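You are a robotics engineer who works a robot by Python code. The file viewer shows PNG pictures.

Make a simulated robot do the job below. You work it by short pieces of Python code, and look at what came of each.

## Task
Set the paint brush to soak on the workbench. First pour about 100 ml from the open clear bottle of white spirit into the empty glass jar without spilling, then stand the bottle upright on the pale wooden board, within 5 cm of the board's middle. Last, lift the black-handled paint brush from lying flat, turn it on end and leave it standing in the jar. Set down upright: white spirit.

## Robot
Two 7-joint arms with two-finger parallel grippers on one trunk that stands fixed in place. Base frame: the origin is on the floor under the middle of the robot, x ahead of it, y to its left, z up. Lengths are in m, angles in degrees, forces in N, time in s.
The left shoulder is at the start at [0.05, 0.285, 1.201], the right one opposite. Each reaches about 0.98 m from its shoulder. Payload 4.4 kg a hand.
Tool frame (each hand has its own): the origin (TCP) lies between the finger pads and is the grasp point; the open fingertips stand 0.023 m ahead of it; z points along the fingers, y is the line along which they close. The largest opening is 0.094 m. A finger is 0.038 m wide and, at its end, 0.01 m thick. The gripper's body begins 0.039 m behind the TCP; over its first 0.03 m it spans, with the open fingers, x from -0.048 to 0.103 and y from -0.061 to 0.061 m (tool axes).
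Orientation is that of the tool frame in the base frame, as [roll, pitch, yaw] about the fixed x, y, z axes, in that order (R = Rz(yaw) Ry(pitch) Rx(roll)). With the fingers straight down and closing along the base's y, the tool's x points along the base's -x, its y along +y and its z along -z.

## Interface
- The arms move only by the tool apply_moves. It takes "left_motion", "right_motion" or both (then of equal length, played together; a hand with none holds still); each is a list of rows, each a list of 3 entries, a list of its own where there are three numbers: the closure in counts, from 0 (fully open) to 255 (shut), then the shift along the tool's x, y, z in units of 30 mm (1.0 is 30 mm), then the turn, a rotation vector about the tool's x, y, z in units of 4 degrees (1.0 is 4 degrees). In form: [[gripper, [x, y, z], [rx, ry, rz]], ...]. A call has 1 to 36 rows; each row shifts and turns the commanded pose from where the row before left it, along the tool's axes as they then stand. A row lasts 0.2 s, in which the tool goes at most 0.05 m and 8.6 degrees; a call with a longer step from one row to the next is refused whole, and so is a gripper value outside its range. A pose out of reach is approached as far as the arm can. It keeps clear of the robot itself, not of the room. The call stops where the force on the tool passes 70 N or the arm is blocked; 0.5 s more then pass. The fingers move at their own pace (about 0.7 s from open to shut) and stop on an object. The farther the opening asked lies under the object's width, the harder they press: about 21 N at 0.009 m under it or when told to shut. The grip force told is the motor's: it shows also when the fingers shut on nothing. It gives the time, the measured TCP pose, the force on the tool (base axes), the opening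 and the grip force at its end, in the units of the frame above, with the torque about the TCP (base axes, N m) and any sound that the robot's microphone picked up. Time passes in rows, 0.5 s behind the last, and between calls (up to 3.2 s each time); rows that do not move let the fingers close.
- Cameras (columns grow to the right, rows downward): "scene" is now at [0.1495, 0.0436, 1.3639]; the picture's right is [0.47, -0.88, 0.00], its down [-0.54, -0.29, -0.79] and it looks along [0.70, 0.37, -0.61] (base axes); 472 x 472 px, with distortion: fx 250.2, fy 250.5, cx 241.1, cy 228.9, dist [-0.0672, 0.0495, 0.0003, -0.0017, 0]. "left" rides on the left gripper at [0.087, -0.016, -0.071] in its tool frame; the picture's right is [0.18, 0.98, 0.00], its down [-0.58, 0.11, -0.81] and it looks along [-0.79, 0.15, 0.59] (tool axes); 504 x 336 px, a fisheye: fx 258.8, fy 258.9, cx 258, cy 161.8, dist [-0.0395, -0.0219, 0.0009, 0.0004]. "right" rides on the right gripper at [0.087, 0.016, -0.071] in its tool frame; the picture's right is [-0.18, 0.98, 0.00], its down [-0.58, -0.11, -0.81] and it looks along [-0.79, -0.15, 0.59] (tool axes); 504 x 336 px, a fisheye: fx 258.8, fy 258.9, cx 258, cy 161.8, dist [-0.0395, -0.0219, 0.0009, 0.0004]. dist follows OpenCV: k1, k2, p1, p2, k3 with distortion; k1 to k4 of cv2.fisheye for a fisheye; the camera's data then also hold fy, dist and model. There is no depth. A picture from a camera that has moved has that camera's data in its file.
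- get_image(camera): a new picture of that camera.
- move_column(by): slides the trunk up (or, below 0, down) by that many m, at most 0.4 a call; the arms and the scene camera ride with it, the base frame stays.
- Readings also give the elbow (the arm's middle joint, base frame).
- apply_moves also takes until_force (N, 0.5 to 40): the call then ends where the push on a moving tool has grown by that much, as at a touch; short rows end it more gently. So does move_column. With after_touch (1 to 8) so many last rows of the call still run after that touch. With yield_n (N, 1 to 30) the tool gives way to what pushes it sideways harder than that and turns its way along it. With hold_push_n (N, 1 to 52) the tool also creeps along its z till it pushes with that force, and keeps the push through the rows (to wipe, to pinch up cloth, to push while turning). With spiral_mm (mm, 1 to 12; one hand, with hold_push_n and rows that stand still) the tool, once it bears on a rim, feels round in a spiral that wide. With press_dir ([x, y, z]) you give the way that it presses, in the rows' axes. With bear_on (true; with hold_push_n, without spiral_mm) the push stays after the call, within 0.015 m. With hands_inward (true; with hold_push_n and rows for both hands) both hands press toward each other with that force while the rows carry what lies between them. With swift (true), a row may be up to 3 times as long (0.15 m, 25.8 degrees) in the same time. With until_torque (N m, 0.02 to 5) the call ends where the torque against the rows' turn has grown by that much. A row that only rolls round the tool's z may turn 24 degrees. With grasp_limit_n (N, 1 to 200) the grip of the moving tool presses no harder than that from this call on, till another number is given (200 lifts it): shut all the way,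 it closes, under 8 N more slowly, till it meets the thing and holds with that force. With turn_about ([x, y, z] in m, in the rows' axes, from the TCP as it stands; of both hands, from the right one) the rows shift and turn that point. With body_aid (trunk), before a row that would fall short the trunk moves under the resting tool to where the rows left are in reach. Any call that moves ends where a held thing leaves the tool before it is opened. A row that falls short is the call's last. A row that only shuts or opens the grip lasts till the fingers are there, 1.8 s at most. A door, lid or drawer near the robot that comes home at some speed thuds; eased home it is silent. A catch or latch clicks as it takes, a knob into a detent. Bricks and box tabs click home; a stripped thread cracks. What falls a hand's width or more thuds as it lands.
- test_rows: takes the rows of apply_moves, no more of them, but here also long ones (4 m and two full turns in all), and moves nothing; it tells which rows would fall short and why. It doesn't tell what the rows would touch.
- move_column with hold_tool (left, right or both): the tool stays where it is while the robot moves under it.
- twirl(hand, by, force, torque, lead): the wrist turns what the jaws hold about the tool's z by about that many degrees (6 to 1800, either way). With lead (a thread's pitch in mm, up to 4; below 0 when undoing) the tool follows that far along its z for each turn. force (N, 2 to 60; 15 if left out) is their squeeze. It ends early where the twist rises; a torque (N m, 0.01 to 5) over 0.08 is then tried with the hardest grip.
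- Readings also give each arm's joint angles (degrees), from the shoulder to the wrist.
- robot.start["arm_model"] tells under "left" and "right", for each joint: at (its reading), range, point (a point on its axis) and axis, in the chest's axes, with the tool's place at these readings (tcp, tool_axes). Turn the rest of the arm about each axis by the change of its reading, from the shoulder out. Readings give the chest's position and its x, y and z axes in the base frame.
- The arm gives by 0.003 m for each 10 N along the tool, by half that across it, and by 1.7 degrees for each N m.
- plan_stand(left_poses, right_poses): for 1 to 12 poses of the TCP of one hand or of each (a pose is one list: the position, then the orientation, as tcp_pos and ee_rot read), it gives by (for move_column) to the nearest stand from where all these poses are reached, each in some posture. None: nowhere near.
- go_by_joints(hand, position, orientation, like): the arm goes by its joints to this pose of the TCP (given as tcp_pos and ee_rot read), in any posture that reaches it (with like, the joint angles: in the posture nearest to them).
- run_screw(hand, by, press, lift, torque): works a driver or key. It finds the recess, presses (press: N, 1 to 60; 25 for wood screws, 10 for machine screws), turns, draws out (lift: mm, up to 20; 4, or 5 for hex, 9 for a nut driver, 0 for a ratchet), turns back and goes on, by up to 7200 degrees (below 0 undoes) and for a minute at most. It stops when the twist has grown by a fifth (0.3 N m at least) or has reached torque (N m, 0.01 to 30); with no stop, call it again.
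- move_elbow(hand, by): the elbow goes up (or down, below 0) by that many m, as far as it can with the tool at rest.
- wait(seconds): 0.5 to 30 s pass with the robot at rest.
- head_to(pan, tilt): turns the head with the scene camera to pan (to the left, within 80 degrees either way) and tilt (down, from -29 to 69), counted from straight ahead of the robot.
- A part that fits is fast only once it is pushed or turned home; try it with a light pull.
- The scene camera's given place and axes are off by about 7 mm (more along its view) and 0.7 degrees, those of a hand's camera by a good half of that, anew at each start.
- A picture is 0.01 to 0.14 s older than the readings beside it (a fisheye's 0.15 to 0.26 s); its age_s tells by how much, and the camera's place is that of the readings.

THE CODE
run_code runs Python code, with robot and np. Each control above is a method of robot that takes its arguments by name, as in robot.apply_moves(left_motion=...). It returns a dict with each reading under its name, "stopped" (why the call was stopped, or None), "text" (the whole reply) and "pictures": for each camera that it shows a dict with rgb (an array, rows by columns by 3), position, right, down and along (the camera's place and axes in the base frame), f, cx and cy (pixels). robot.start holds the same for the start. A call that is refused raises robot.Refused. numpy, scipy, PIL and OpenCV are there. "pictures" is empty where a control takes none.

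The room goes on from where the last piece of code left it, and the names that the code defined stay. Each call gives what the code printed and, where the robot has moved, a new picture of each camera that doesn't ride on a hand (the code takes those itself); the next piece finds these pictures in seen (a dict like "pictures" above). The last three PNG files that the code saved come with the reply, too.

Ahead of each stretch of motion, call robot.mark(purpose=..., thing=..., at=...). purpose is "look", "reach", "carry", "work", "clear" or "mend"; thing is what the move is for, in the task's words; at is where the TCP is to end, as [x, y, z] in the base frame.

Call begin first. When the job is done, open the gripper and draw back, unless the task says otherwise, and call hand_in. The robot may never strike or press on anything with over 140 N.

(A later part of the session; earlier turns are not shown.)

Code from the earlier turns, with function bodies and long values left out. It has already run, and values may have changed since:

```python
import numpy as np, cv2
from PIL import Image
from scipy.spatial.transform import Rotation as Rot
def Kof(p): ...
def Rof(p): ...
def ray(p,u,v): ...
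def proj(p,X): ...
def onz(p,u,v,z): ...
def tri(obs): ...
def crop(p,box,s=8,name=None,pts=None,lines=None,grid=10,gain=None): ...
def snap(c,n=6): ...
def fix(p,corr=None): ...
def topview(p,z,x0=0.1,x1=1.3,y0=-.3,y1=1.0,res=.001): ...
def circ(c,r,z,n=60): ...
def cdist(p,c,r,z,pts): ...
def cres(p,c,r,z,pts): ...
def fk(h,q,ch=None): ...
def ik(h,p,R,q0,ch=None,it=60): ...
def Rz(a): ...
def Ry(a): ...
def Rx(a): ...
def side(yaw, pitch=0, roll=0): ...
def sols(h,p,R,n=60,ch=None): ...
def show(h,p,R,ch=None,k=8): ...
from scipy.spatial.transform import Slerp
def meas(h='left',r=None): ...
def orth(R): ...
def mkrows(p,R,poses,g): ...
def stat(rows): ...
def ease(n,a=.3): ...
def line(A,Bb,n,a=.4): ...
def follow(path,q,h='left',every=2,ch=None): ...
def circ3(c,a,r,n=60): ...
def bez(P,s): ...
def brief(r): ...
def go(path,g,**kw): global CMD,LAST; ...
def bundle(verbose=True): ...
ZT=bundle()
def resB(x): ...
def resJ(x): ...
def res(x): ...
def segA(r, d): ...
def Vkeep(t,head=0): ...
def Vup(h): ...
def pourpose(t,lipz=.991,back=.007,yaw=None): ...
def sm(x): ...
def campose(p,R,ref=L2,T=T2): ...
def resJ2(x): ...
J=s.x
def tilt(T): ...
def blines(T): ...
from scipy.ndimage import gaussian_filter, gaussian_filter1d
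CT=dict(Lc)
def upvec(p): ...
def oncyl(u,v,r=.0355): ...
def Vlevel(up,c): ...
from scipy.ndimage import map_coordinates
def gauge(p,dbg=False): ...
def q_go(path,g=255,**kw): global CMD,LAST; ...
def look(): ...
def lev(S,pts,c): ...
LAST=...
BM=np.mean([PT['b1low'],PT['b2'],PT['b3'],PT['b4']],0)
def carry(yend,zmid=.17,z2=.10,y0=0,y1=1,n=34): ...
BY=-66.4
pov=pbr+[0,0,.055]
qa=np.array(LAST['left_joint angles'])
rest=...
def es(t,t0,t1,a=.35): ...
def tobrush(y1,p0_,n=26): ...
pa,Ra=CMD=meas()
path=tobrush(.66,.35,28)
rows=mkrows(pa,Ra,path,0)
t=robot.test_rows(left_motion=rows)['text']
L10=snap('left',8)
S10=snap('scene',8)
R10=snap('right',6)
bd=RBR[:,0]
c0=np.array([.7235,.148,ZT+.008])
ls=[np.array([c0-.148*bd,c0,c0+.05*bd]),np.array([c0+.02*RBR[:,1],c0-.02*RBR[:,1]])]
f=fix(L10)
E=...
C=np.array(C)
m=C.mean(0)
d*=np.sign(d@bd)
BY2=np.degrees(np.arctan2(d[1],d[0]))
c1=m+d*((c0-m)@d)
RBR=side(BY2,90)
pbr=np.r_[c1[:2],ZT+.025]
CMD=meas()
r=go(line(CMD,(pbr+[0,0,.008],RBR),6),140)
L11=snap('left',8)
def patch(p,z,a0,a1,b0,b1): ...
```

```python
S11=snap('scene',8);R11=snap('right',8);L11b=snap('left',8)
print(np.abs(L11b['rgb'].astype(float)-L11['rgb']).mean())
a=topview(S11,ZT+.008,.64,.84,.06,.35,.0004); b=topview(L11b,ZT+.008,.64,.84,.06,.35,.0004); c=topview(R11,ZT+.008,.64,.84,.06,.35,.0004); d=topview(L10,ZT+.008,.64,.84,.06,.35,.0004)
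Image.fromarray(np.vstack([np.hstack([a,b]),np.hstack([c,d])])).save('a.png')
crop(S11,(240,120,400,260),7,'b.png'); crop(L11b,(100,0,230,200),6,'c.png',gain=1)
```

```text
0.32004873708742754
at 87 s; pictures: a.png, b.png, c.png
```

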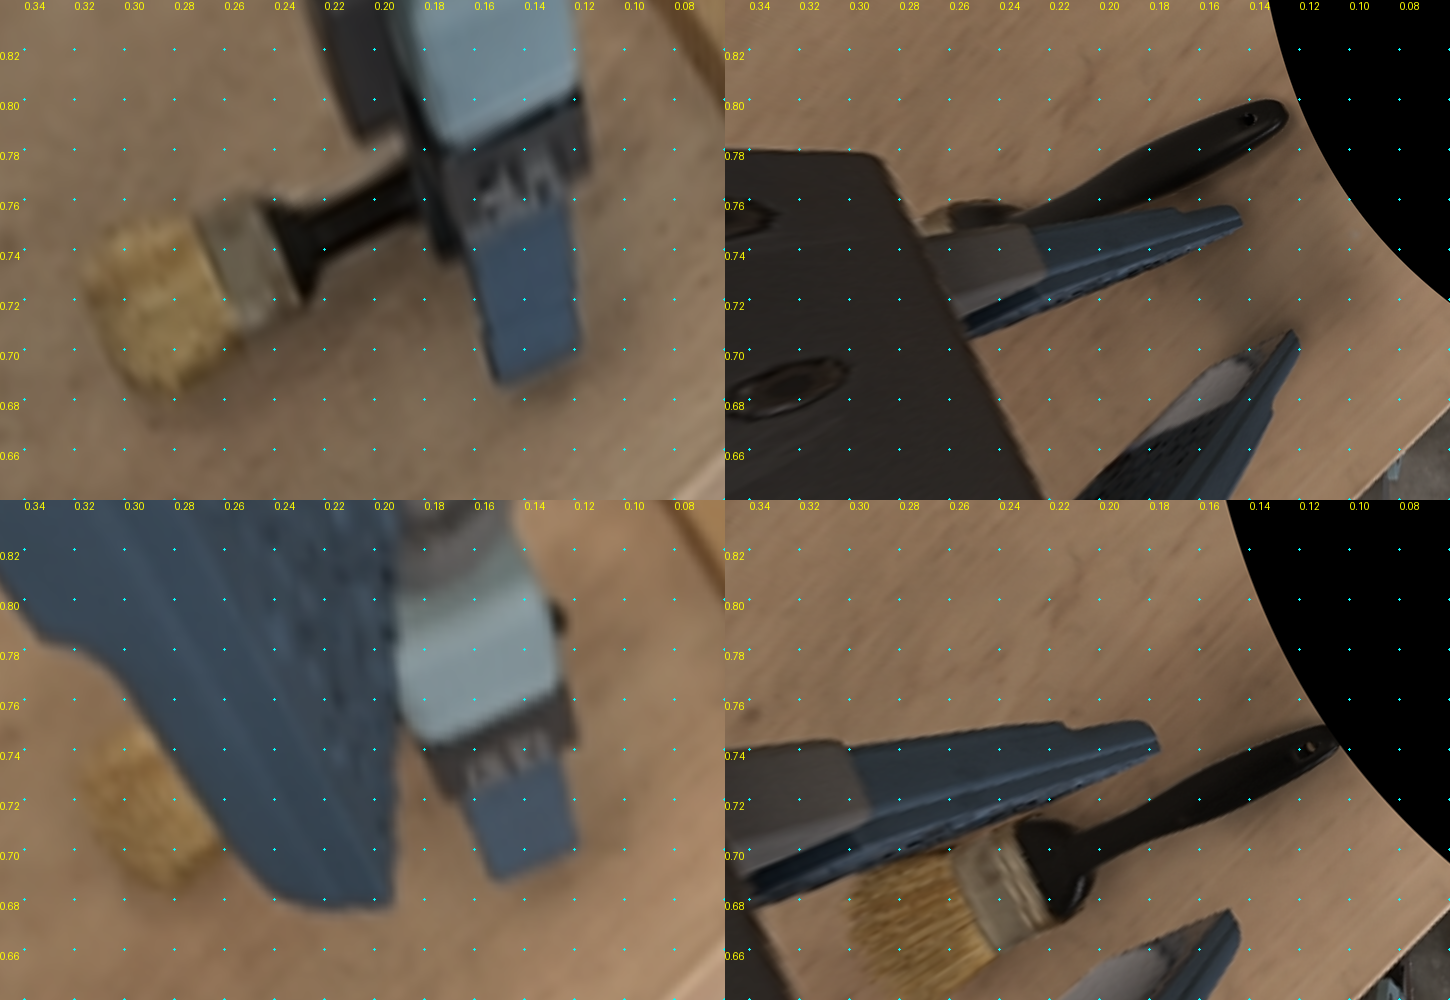

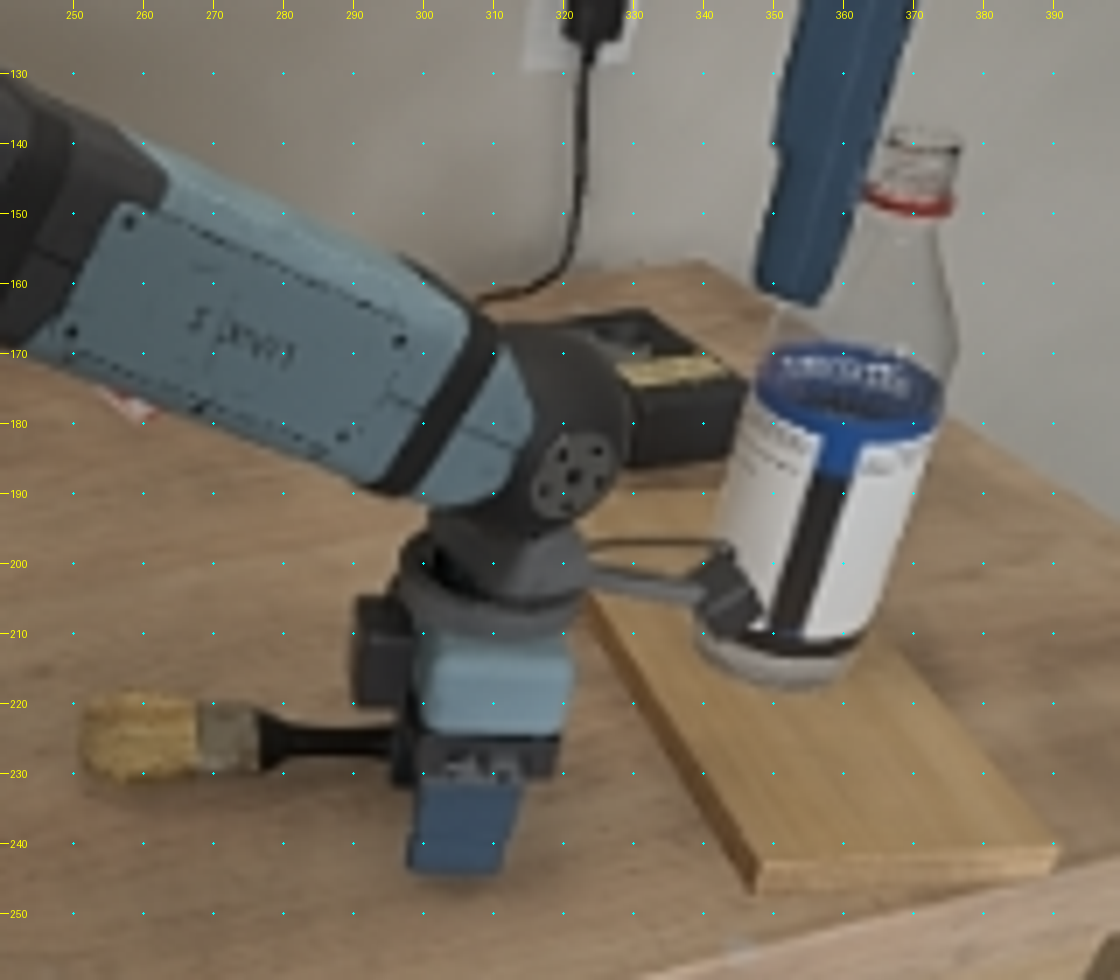

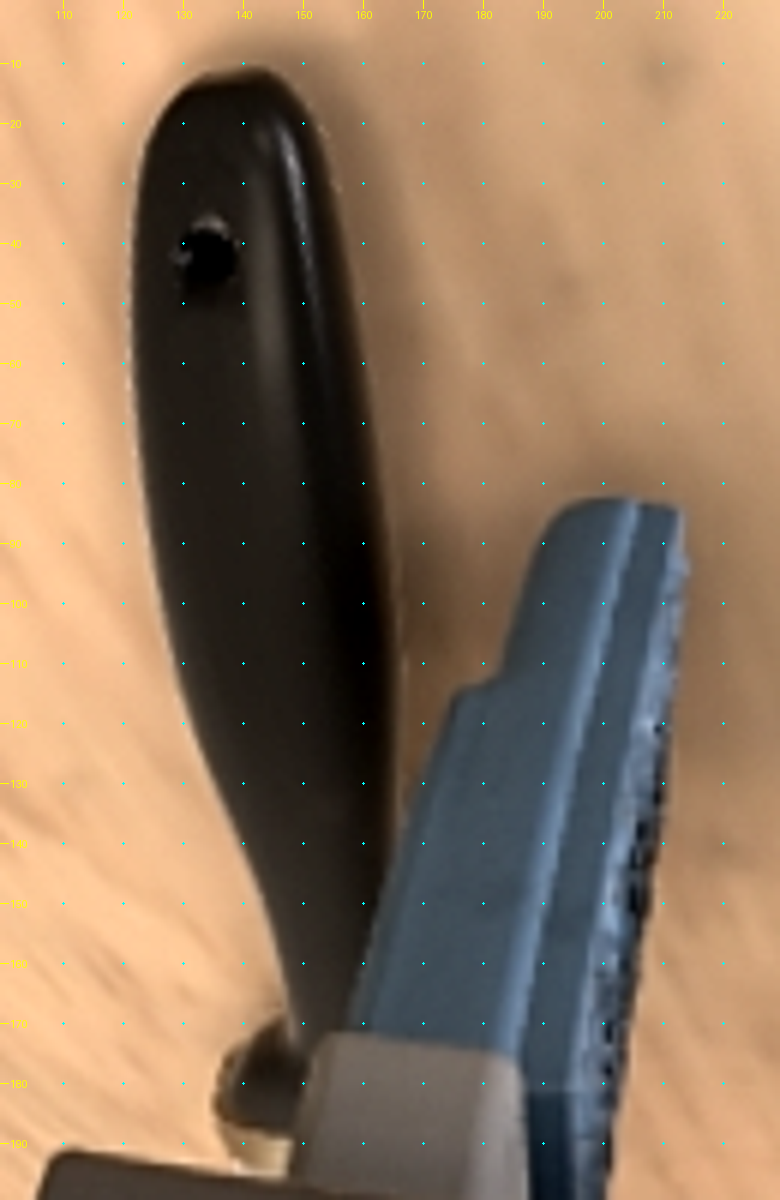

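```python
f=fix(L11b); E=[((124,20),(149,16)),((121.3,50),(157,44)),((123.5,80),(162.5,77)),((129,110),(165.5,108)),((140,140),(164.5,139)),((146,161),(160,161))]
C=[]
for a,b in E[:5]:
    A,Bq=onz(f,*a,ZT+.008),onz(f,*b,ZT+.008); C.append((A+Bq)/2); print(np.round(RBR.T@((A+Bq)/2-c1),4),round(np.linalg.norm(A-Bq),4))
end=onz(f,138,11.3,ZT+.008); print('end',end,RBR.T@(end-c1))
C=np.array(C); m=C.mean(0); d=np.linalg.svd(C-m)[2][0]; d*=np.sign(d@bd); print(np.degrees(np.arctan2(d[1],d[0])))
BY2=(BY2+np.degrees(np.arctan2(d[1],d[0])))/2; RBR=side(BY2,90)
c2=m+d*((end-m)@d-.052); pbr=np.r_[c2[:2],ZT+.025]; print(pbr,'clear',np.linalg.norm((pbr+RBR@[.103,-.061,-.06]-BM)[:2])-.037)
CMD=meas(); pa=CMD[0]; pe=pbr+[0,0,.008]
robot.mark(purpose='mend',thing='black-handled paint brush',at=[float(v) for v in pbr])
sl=Slerp([0,1],Rot.from_matrix([CMD[1],RBR]))
path=[(bez([pa,pa+[0,0,.04],pe+[0,0,.04],pe],s),sl(min(s,1)).as_matrix()) for s in ease(12,.4)]
r=go(path,140)
L12=snap('left',6); S12=snap('scene',6)
crop(L12,(0,0,504,336),3,'a.png',grid=20); crop(S12,(240,120,400,260),7,'b.png')
```

```text
[ 0.0482 -0.0547  0.    ] 0.012
[ 0.0336 -0.0543  0.    ] 0.0184
[ 0.016  -0.0538  0.    ] 0.0214
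[-0.0039 -0.0536 -0.    ] 0.022
[-0.0284 -0.0535 -0.    ] 0.0167
end [0.7965 0.1257 0.8853] [ 0.0514 -0.0537  0.    ]
-63.84061825313363
[0.7744 0.1728 0.9023] clear 0.028144000103097498
(12, 0.0098, 0.06)
{'stopped': None, 'time_s': 90.1, 'left_tcp_pos': [0.7746, 0.1748, 0.9113], 'left_ee_rot': [-179.9, 0.3, -64.4], 'left_contact_force': [0.5, -0.3, -0.1], 'left_torque': [0.01, 0.01, -0.02], 'left_grip_width': 0.0432, 'left_grasp_force': 0.1, 'left_joint angles': [95.2, 14.0, -124.4, 55.5, -65.7, 66.6, -29.5], 'left_elbow': [0.462, 0.3722, 1.2245], "left joints allow a turn about the tool's z of": [140.0, -210.0], 'chest position': [0.0011, 0.0007, 1.2006]}
err mm [0.2 2.  1. ] deg [ 0.31  0.04 -0.13]
at 90 s; pictures: scene, a.png, b.png
```

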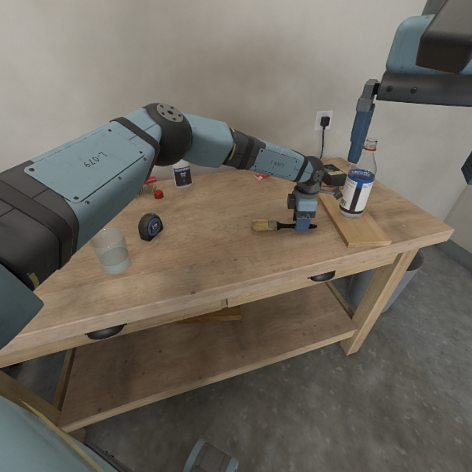

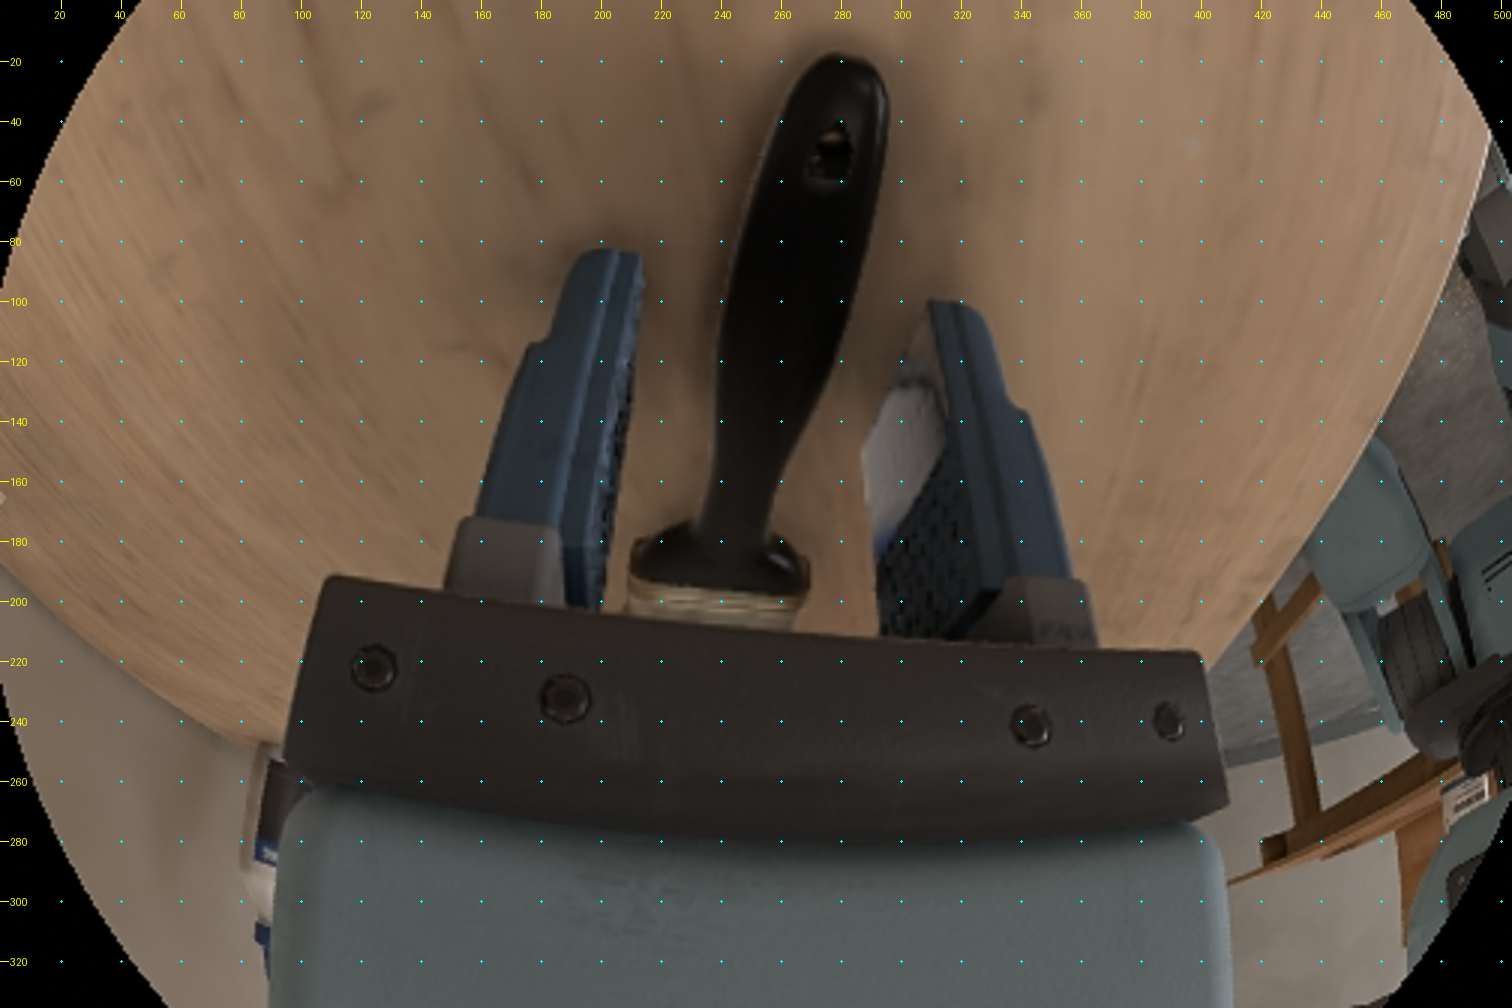

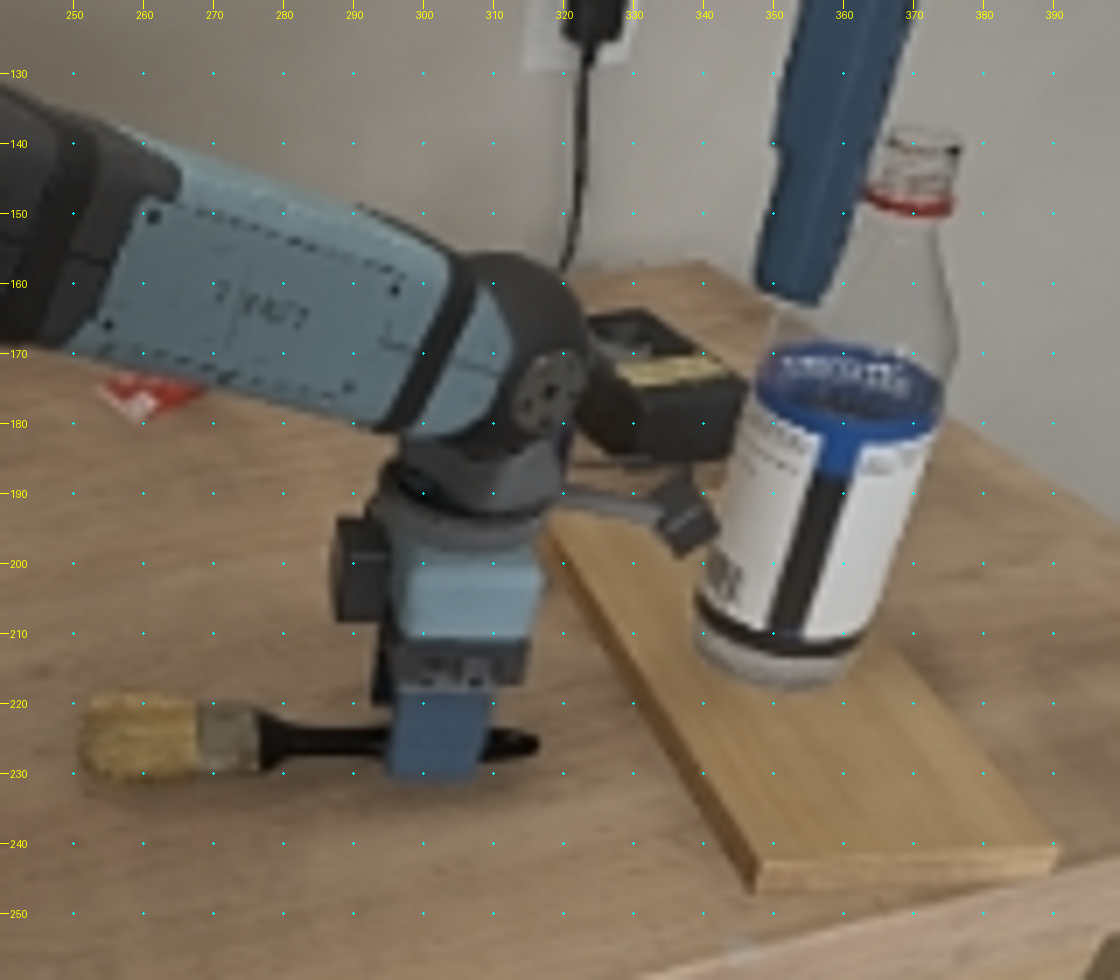

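```python
for reg in [(-.02,.045,-.15,-.105),(0.0,.045,.04,.08),(.025,.05,-.035,0.0)]:
    zs=np.arange(ZT-.012,ZT+.012,.0005); best=[]
    for z in zs:
        a=patch(L11b,z,*reg); best.append(max((a*patch(L12,z,reg[0]+dx,reg[1]+dx+.001,reg[2],reg[3])[:a.shape[0]]).mean() for dx in (-.001,0,.001)))
    print(round(zs[np.argmax(best)],4),round(max(best),2))
print('spot',tri([(fix(L11b),281,15.5),(fix(L12),395.5,48)]))
print('dark',tri([(fix(L11b),210,10),(fix(L12),344,33)]))
print('hole',tri([(fix(L11b),133.8,41),(fix(L12),277.5,46.5)]))
print('end',tri([(fix(L11b),138,11.3),(fix(L12),280.5,17.3)]))
```

```text
0.8773 0.47
0.8773 0.62
0.8793 0.81
spot (array([0.7438, 0.1008, 0.878 ]), [array([-0.3,  1.7]), array([ 0.4, -1.4])])
dark (array([0.7692, 0.1148, 0.8793]), [array([-0.3,  1.9]), array([ 0.4, -1.7])])
hole (array([0.7912, 0.1357, 0.8921]), [array([-0. ,  0.5]), array([ 0.1, -0.5])])
end (array([0.7965, 0.1265, 0.8848]), [array([-0.1,  1.2]), array([ 0.2, -1.2])])
at 90 s; pictures: none, as the robot has not moved
```

```python
CMD=meas(); pe=np.array([.7744,.1735,.9032])
robot.mark(purpose='reach',thing='black-handled paint brush',at=[float(v) for v in pe])
r=go(line(CMD,(pe,RBR),4),140,until_force=5)
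if r['stopped']: r=go([(CMD[0]+[0,0,.001],RBR)],140)
r=go([CMD],255)
L13=snap('left',6); S13=snap('scene',6); T13=meas()
crop(L13,(0,0,504,336),3,'a.png',grid=20)
TIP=np.array([-.148,0,.017]); JY=-55
def brushpose(tip,pitch=0,yaw=None):
    R=side(JY if yaw is None else yaw,pitch); return np.array(tip)-R@TIP,R
pa=T13[0]; pe,Re=brushpose([J[0],J[1],J[3]+.03]); print(pe)
n=30; path=[]
for i in range(n):
    t=(i+1)/n; s=es(t,0,1,.35)
    path.append((bez([pa,pa+[0,0,.2],pe+[.13,-.13,.03],pe],s),side(BY2+(JY-BY2)*es(t,.25,1),90*(1-es(t,.2,.92)))))
print([np.round(p+R@TIP,3).tolist() for p,R in path[1::2]])
print('bottle clear',min(np.linalg.norm((p+R@[.103,-.061,-.06]-BM)[:2])-.037 for p,R in path))
q=follow(path,LAST['left_joint angles'],every=3)
rest=line((pe,Re),brushpose([J[0],J[1],ZT+.008]),4)+line(brushpose([J[0],J[1],ZT+.008]),brushpose([J[0],J[1],ZT+.008],16),2)
follow(rest,q,every=2)
print(stat(mkrows(*T13,path,255)),robot.test_rows(left_motion=mkrows(*T13,path+rest,255))['text'])
```

```text
(4, 0.0028, 0.12)
{'stopped': None, 'time_s': 91.3, 'left_tcp_pos': [0.7759, 0.173, 0.9049], 'left_ee_rot': [-179.9, -0.3, -64.4], 'left_contact_force': [-0.1, 0.1, 1.6], 'left_torque': [-0.01, 0.01, -0.01], 'left_grip_width': 0.0432, 'left_grasp_force': 0.1, 'left_joint angles': [94.4, 13.8, -124.2, 55.2, -65.9, 65.8, -29.5], 'left_elbow': [0.4597, 0.3674, 1.2204], "left joints allow a turn about the tool's z of": [140.0, -210.0], 'chest position': [0.001, 0.0007, 1.2006]}
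err mm [ 1.5 -0.5  1.7] deg [-0.23 -0.22 -0.13]
(1, 0.0, 0.0)
{'stopped': None, 'time_s': 92.1, 'left_tcp_pos': [0.776, 0.1728, 0.9049], 'left_ee_rot': [-179.9, -0.3, -64.4], 'left_contact_force': [-0.4, -0.6, -0.5], 'left_mean force': [0.08, -0.24, 0.14], 'left_torque': [0.0, -0.02, -0.02], 'left_grip_width': 0.0198, 'left_grasp_force': 21.2, 'left_joint angles': [94.4, 13.8, -124.2, 55.2, -65.9, 65.8, -29.5], 'left_elbow': [0.4597, 0.3674, 1.2204], "left joints allow a turn about the tool's z of": [140.0, -210.0], 'chest position': [0.0011, 0.0007, 1.2006]}
err mm [ 1.6 -0.7  1.7] deg [-0.23 -0.22 -0.13]
[0.3852 0.5668 1.1532]
[[0.712, 0.306, 0.896], [0.71, 0.308, 0.918], [0.702, 0.316, 0.951], [0.687, 0.331, 0.983], [0.661, 0.354, 1.004], [0.63, 0.38, 1.014], [0.595, 0.406, 1.016], [0.558, 0.432, 1.016], [0.522, 0.458, 1.015], [0.488, 0.481, 1.013], [0.457, 0.502, 1.012], [0.433, 0.52, 1.01], [0.414, 0.535, 1.009], [0.4, 0.548, 1.006], [0.395, 0.553, 1.005]]
bottle clear 0.027480719591027346
2 [0.775 0.173 0.922] [  96.   14. -124.   56.  -65.   67.  -29.] 0.0001 el [0.46 0.37 1.23] wr [0.78 0.17 1.08]
5 [0.767 0.182 0.968] [ 100.   17. -124.   61.  -65.   69.  -28.] 0.0 el [0.45 0.39 1.26] wr [0.77 0.18 1.13]
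8 [0.739 0.211 1.025] [ 107.   25. -122.   72.  -65.   67.  -26.] 0.0 el [0.42 0.45 1.3 ] wr [0.73 0.22 1.19]
11 [0.69  0.259 1.076] [ 112.   41. -120.   88.  -64.   60.  -26.] 0.0 el [0.36 0.54 1.32] wr [0.67 0.3  1.23]
14 [0.629 0.321 1.115] [ 115.   59. -116.  101.  -62.   52.  -30.] 0.0 el [0.26 0.64 1.29] wr [0.59 0.4  1.25]
17 [0.561 0.39  1.142] [ 115.   78. -112.  111.  -54.   47.  -41.] 0.0 el [0.15 0.69 1.24] wr [0.5  0.5  1.24]
20 [0.492 0.459 1.156] [ 114.   96. -110.  115.  -37.   46.  -60.] 0.0 el [0.03 0.7  1.19] wr [0.41 0.59 1.22]
23 [0.433 0.518 1.159] [ 117.  109. -113.  115.  -21.   50.  -76.] 0.0 el [-0.05  0.69  1.14] wr [0.35 0.65 1.18]
26 [0.397 0.555 1.156] [ 119.  116. -115.  114.  -16.   55.  -81.] 0.0 el [-0.09  0.67  1.11] wr [0.31 0.69 1.16]
29 [0.385 0.567 1.153] [ 119.  118. -114.  114.  -16.   57.  -81.] 0.0 el [-0.1   0.67  1.11] wr [0.29 0.7  1.15]
1 [0.385 0.567 1.093] [ 120.  119. -123.  112.  -15.   58.  -90.] 0.0 el [-0.11  0.66  1.1 ] wr [0.29 0.7  1.09]
3 [0.385 0.567 1.033] [ 122.  119. -132.  109.  -14.   58.  -98.] 0.0 el [-0.1   0.66  1.09] wr [0.29 0.7  1.03]
5 [0.409 0.533 1.032] [ 112.  112. -124.  114.  -27.   49.  -87.] 0.0 el [-0.08  0.68  1.14] wr [0.32 0.66 1.08]
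(30, 0.0337, 5.62) every row is in reach
at 92 s; pictures: scene, a.png
```

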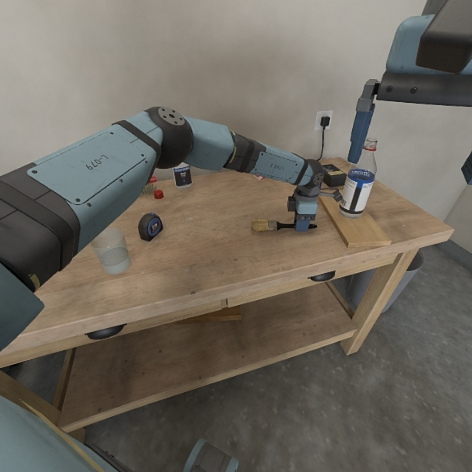

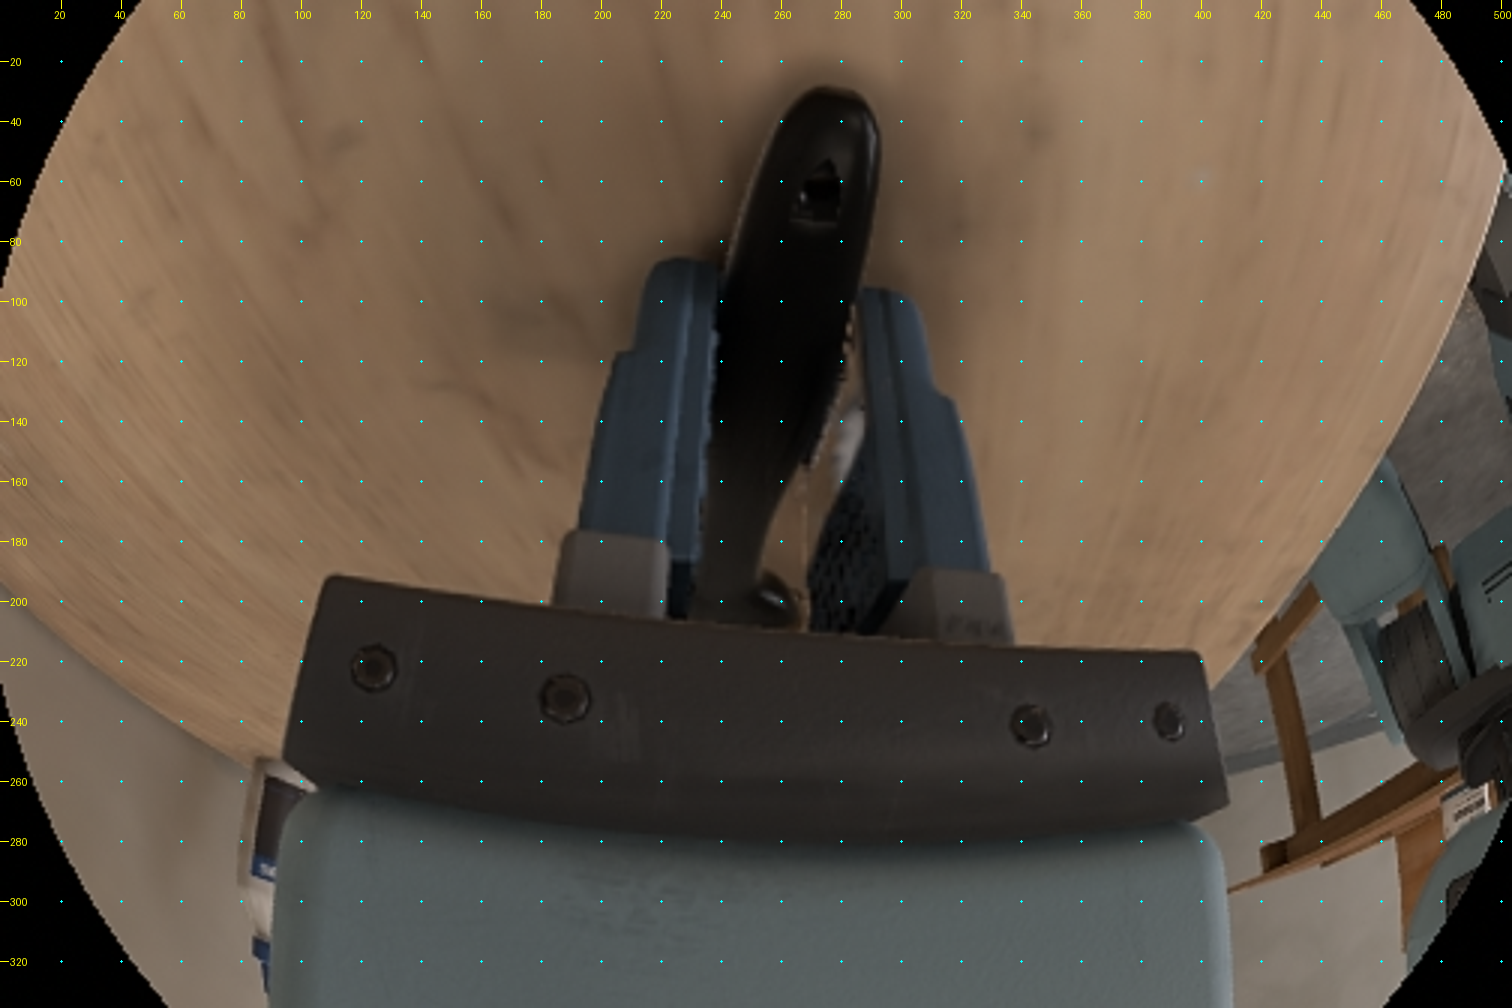

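```python
CMD=T13
robot.mark(purpose='carry',thing='black-handled paint brush, into the glass jar',at=[float(v) for v in brushpose([J[0],J[1],ZT+.008])[0]])
r=go(path,255)
L14=snap('left',6); S14=snap('scene',10); T14=meas()
def brl(T):
    p,R=T; return [np.array([p+R@v for v in ([.05,0,TIP[2]],TIP)]),np.array([p+R@(TIP+[0,s*.028,0]) for s in (-1,1)]),circ(J,J[2],J[3]),np.array([[J[0],J[1],ZT],[J[0],J[1],1.0]])]
crop(L14,(0,0,504,336),3,'a.png',grid=20,lines=[proj(fix(L14),l) for l in brl(T14)])
a=np.array(crop(S14,(30,120,150,285),6,gain=1));b=np.array(crop(S14,(30,120,150,285),6,gain=1,lines=[proj(fix(S14),l) for l in brl(T14)]))
Image.fromarray(np.hstack([a,b])).save('b.png')
```

```text
(30, 0.0337, 5.62)
{'stopped': None, 'time_s': 98.6, 'left_tcp_pos': [0.3838, 0.5636, 1.1526], 'left_ee_rot': [137.9, -89.6, -12.7], 'left_contact_force': [-0.1, -0.1, 0.0], 'left_torque': [0.02, 0.0, 0.01], 'left_grip_width': 0.0198, 'left_grasp_force': 21.2, 'left_joint angles': [121.1, 118.6, -114.9, 114.2, -17.8, 57.4, -79.5], 'left_elbow': [-0.1033, 0.6605, 1.0996], "left joints allow a turn about the tool's z of": [120.0, -330.0], 'chest position': [0.0, 0.0008, 1.2007]}
err mm [-1.4 -3.2 -0.6] deg [0.09 0.39 0.2 ]
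at 99 s; pictures: scene, a.png, b.png
```

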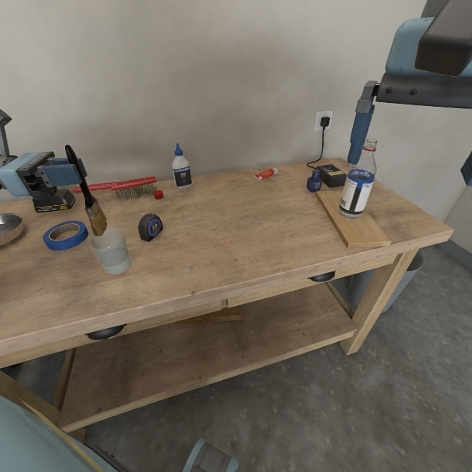

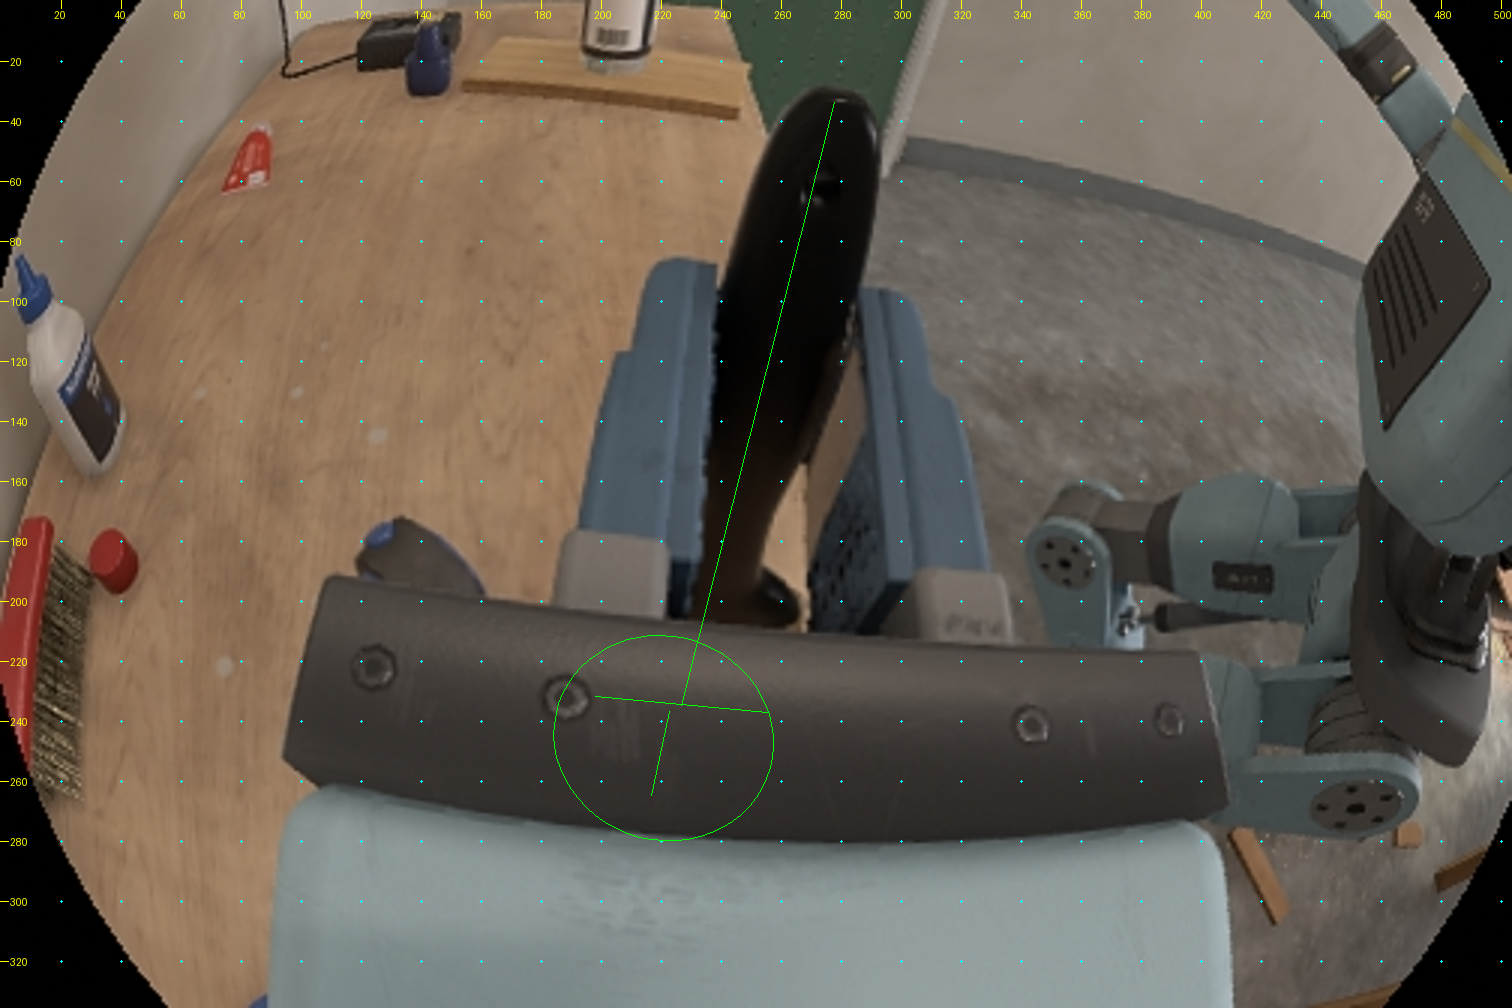

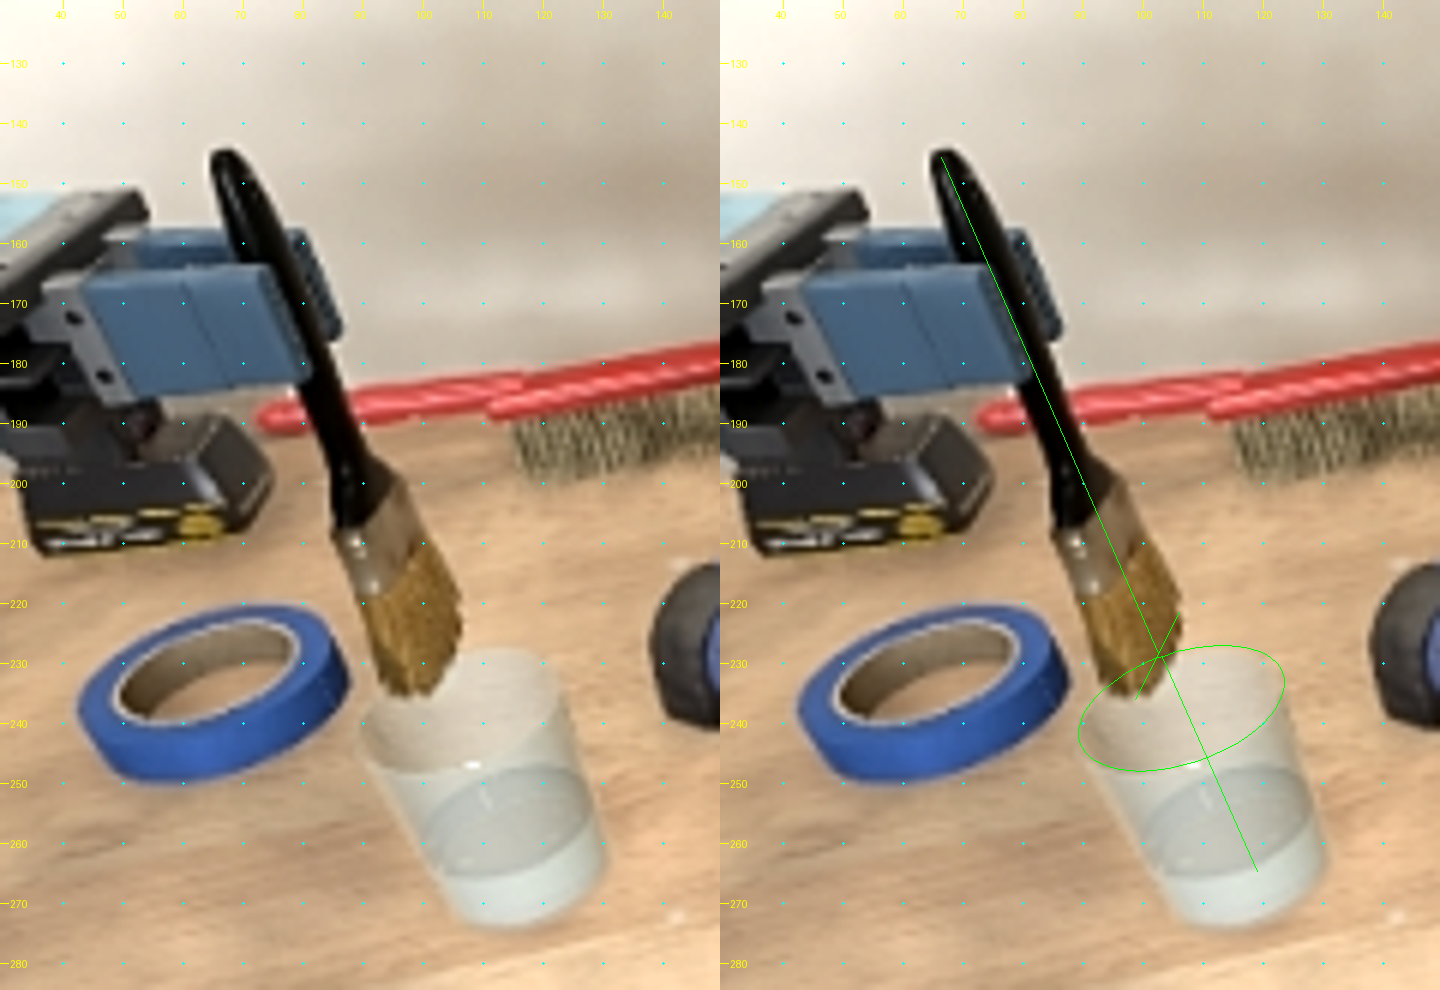

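```python
def ontool(u,v,z):
    o,d=ray(CT,u,v); return o+d*(z-o[2])/d[2]
print('ferrule edge',ontool(267.5,200,.014),'neck right',ontool(253.5,185,.015),'belly',ontool(237,120,.018),ontool(281,122,.018),'end',ontool(276,29,.02))
yf=ontool(267.5,200,.014)[1]-.0228; yn=ontool(253.5,185,.015)[1]-.0074; yt=float(np.clip((yf*2+yn*2.6)/2,-.004,.004)); print(yf,yn,yt)
TIP=np.array([-.147,yt,.011]); dz=side(JY)[:,2]
JC=np.array([.394,.5525,0]); CMD=meas(); t0=CMD[0]+CMD[1]@TIP; zf=ZT+.009
n=14; path=[]
for i in range(n):
    t=(i+1)/n; s=es(t,0,1,.45); xy=t0+(JC+.001*dz-t0)*sm(t/.3)
    path.append(brushpose([xy[0],xy[1],t0[2]+(zf+.012-t0[2])*s],10*sm((t-.15)/.85)))
robot.mark(purpose='carry',thing='black-handled paint brush, into the glass jar',at=[float(v) for v in path[-1][0]-[0,0,.012]])
r=go(path,255,until_force=3)
L15=snap('left',6); S15=snap('scene',10); T15=meas()
crop(L15,(0,0,504,336),3,'a.png',grid=20,lines=[proj(fix(L15),l) for l in brl(T15)])
a=np.array(crop(S15,(50,170,150,285),7,gain=1));b=np.array(crop(S15,(50,170,150,285),7,gain=1,lines=[proj(fix(S15),l) for l in brl(T15)]))
Image.fromarray(np.hstack([a,b])).save('b.png')
```

```text
ferrule edge [-0.0651  0.0213  0.014 ] neck right [-0.0492  0.0087  0.015 ] belly [ 0.0018 -0.0085  0.018 ] [0.0046 0.0125 0.018 ] end [ 0.0505 -0.0008  0.02  ]
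-0.0014926318017252083 0.0013072467897666893 0.00020678902497148796
(14, 0.0118, 1.25)
{'stopped': None, 'time_s': 103.7, 'left_tcp_pos': [0.4028, 0.5408, 1.0457], 'left_ee_rot': [-179.3, -80.4, -55.7], 'left_contact_force': [-0.2, -0.2, -0.9], 'left_torque': [0.02, 0.02, 0.02], 'left_grip_width': 0.0198, 'left_grasp_force': 20.7, 'left_joint angles': [119.2, 115.1, -127.4, 113.5, -23.8, 51.8, -88.5], 'left_elbow': [-0.0868, 0.6699, 1.1096], "left joints allow a turn about the tool's z of": [110.0, -340.0], 'chest position': [0.0001, 0.0009, 1.2005]}
err mm [-0.4  1.   0.7] deg [-0.26 -0.33 -0.01]
at 104 s; pictures: scene, a.png, b.png
```

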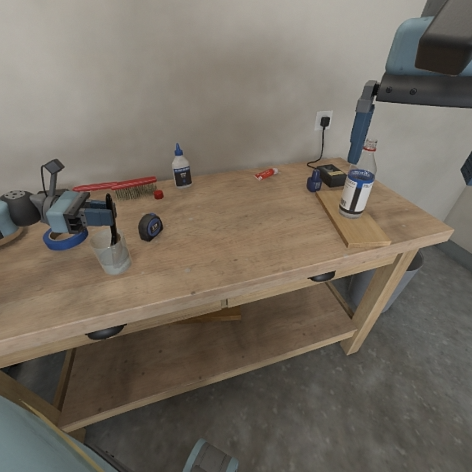

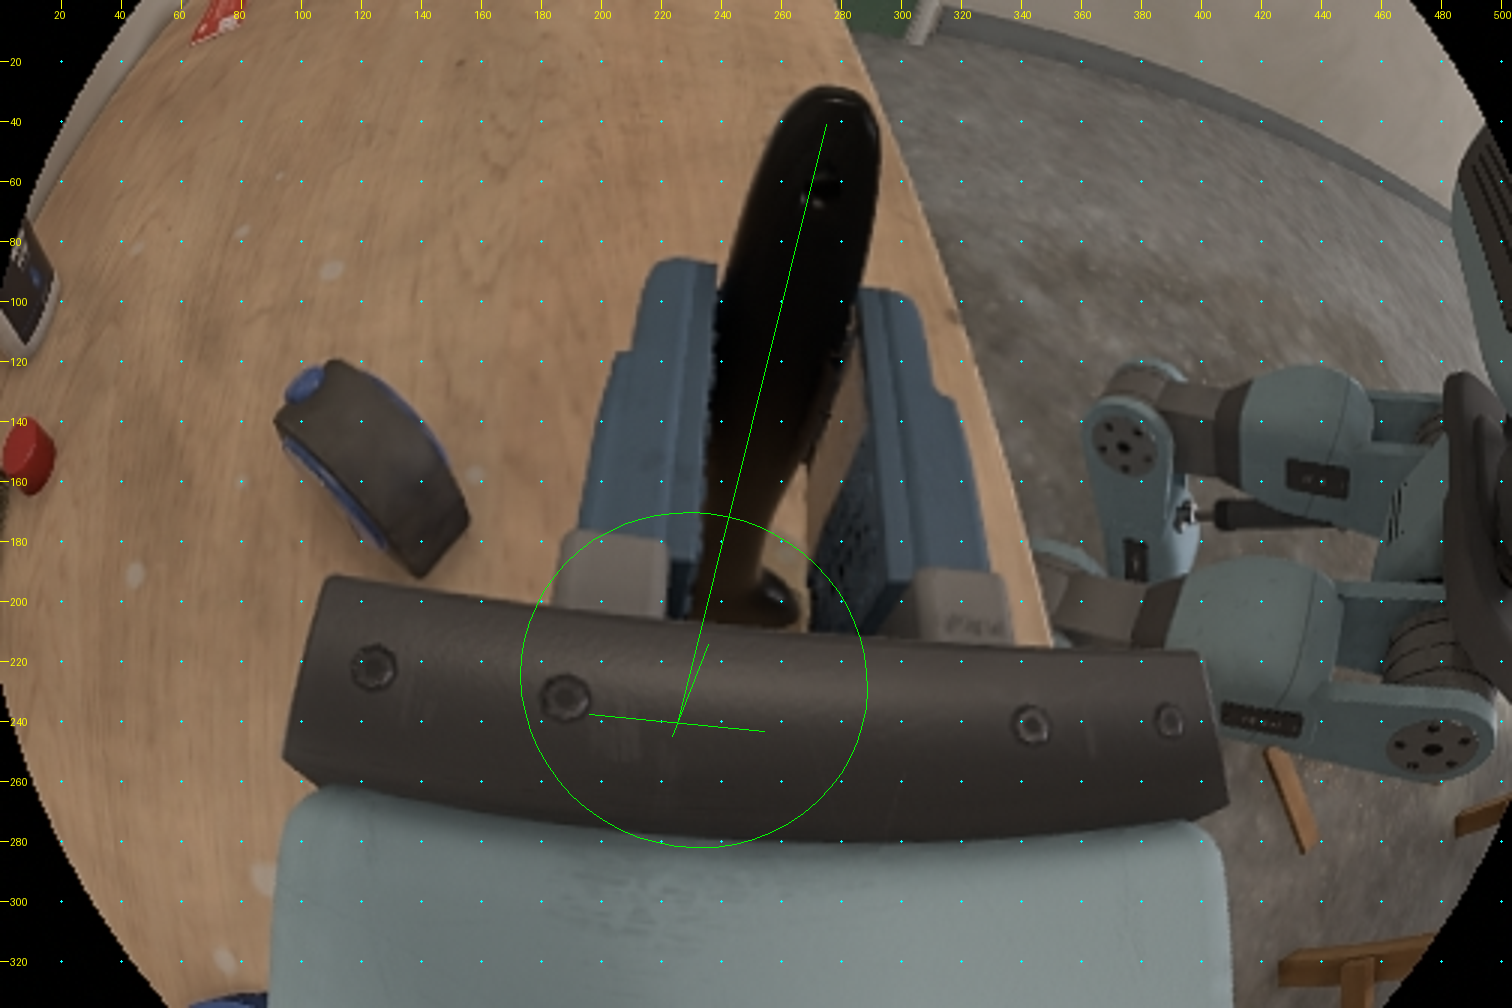

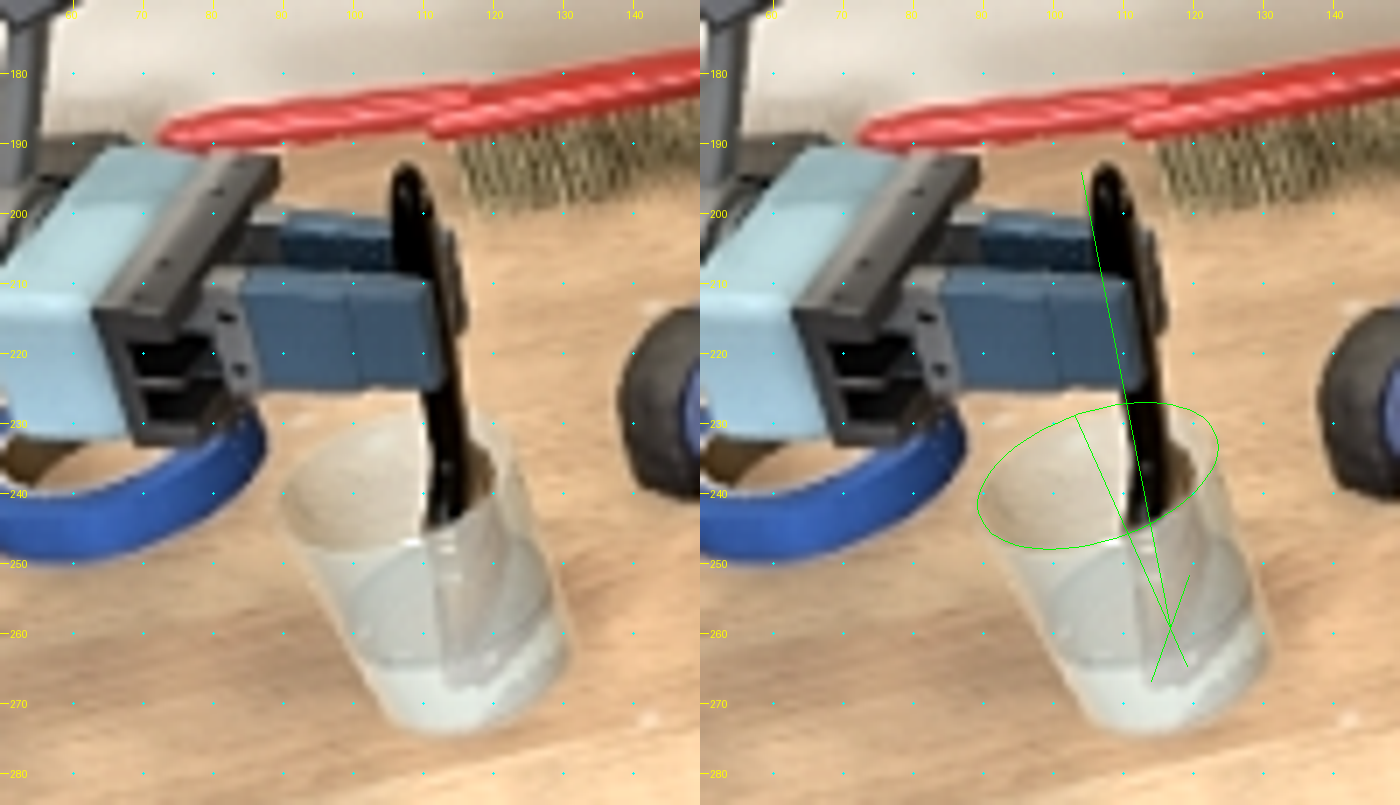

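```python
CMD=meas(); pa,Ra=CMD
robot.mark(purpose='carry',thing='black-handled paint brush, into the glass jar',at=[float(v) for v in pa-[0,0,.014]])
path=[(pa+[0,0,-.0015*(i+1)]+.002*dz*min(1,(i+1)/6),Ra) for i in range(13)]
r=go(path,255,until_force=2)
L16=snap('left',6); S16=snap('scene',10); T16=meas(); print(T16[0]+T16[1]@TIP-[0,0,ZT])
crop(L16,(150,0,350,220),4,'a.png',grid=20)
crop(S16,(50,170,150,285),8,'b.png',gain=1)
```

```text
(13, 0.0015, 0.0)
{'stopped': "stopped in row 5 (left hand): the force on the tool changed by as much as was asked; the commanded pose now lies on the row's line, as far along as the tool got", 'time_s': 105.2, 'left_tcp_pos': [0.4047, 0.539, 1.0408], 'left_ee_rot': [-178.4, -80.3, -56.6], 'left_contact_force': [0.2, 1.6, 0.5], 'left_torque': [0.09, -0.08, 0.02], 'left_grip_width': 0.0198, 'left_grasp_force': 20.9, 'left_joint angles': [119.3, 114.9, -128.4, 113.2, -23.5, 51.5, -89.7], 'left_elbow': [-0.0865, 0.6734, 1.1117], "left joints allow a turn about the tool's z of": [110.0, -340.0], 'chest position': [0.0, 0.0007, 1.2005], 'stopped in row 5 (left hand)': "the force on the tool changed by as much as was asked; the commanded pose now lies on the row's line, as far along as the tool got"}
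err mm [ 0.8 -0.2 14.6] deg [ 0.17 -0.07 -0.01]
[0.3971 0.5507 0.0167]
at 105 s; pictures: scene, a.png, b.png
```

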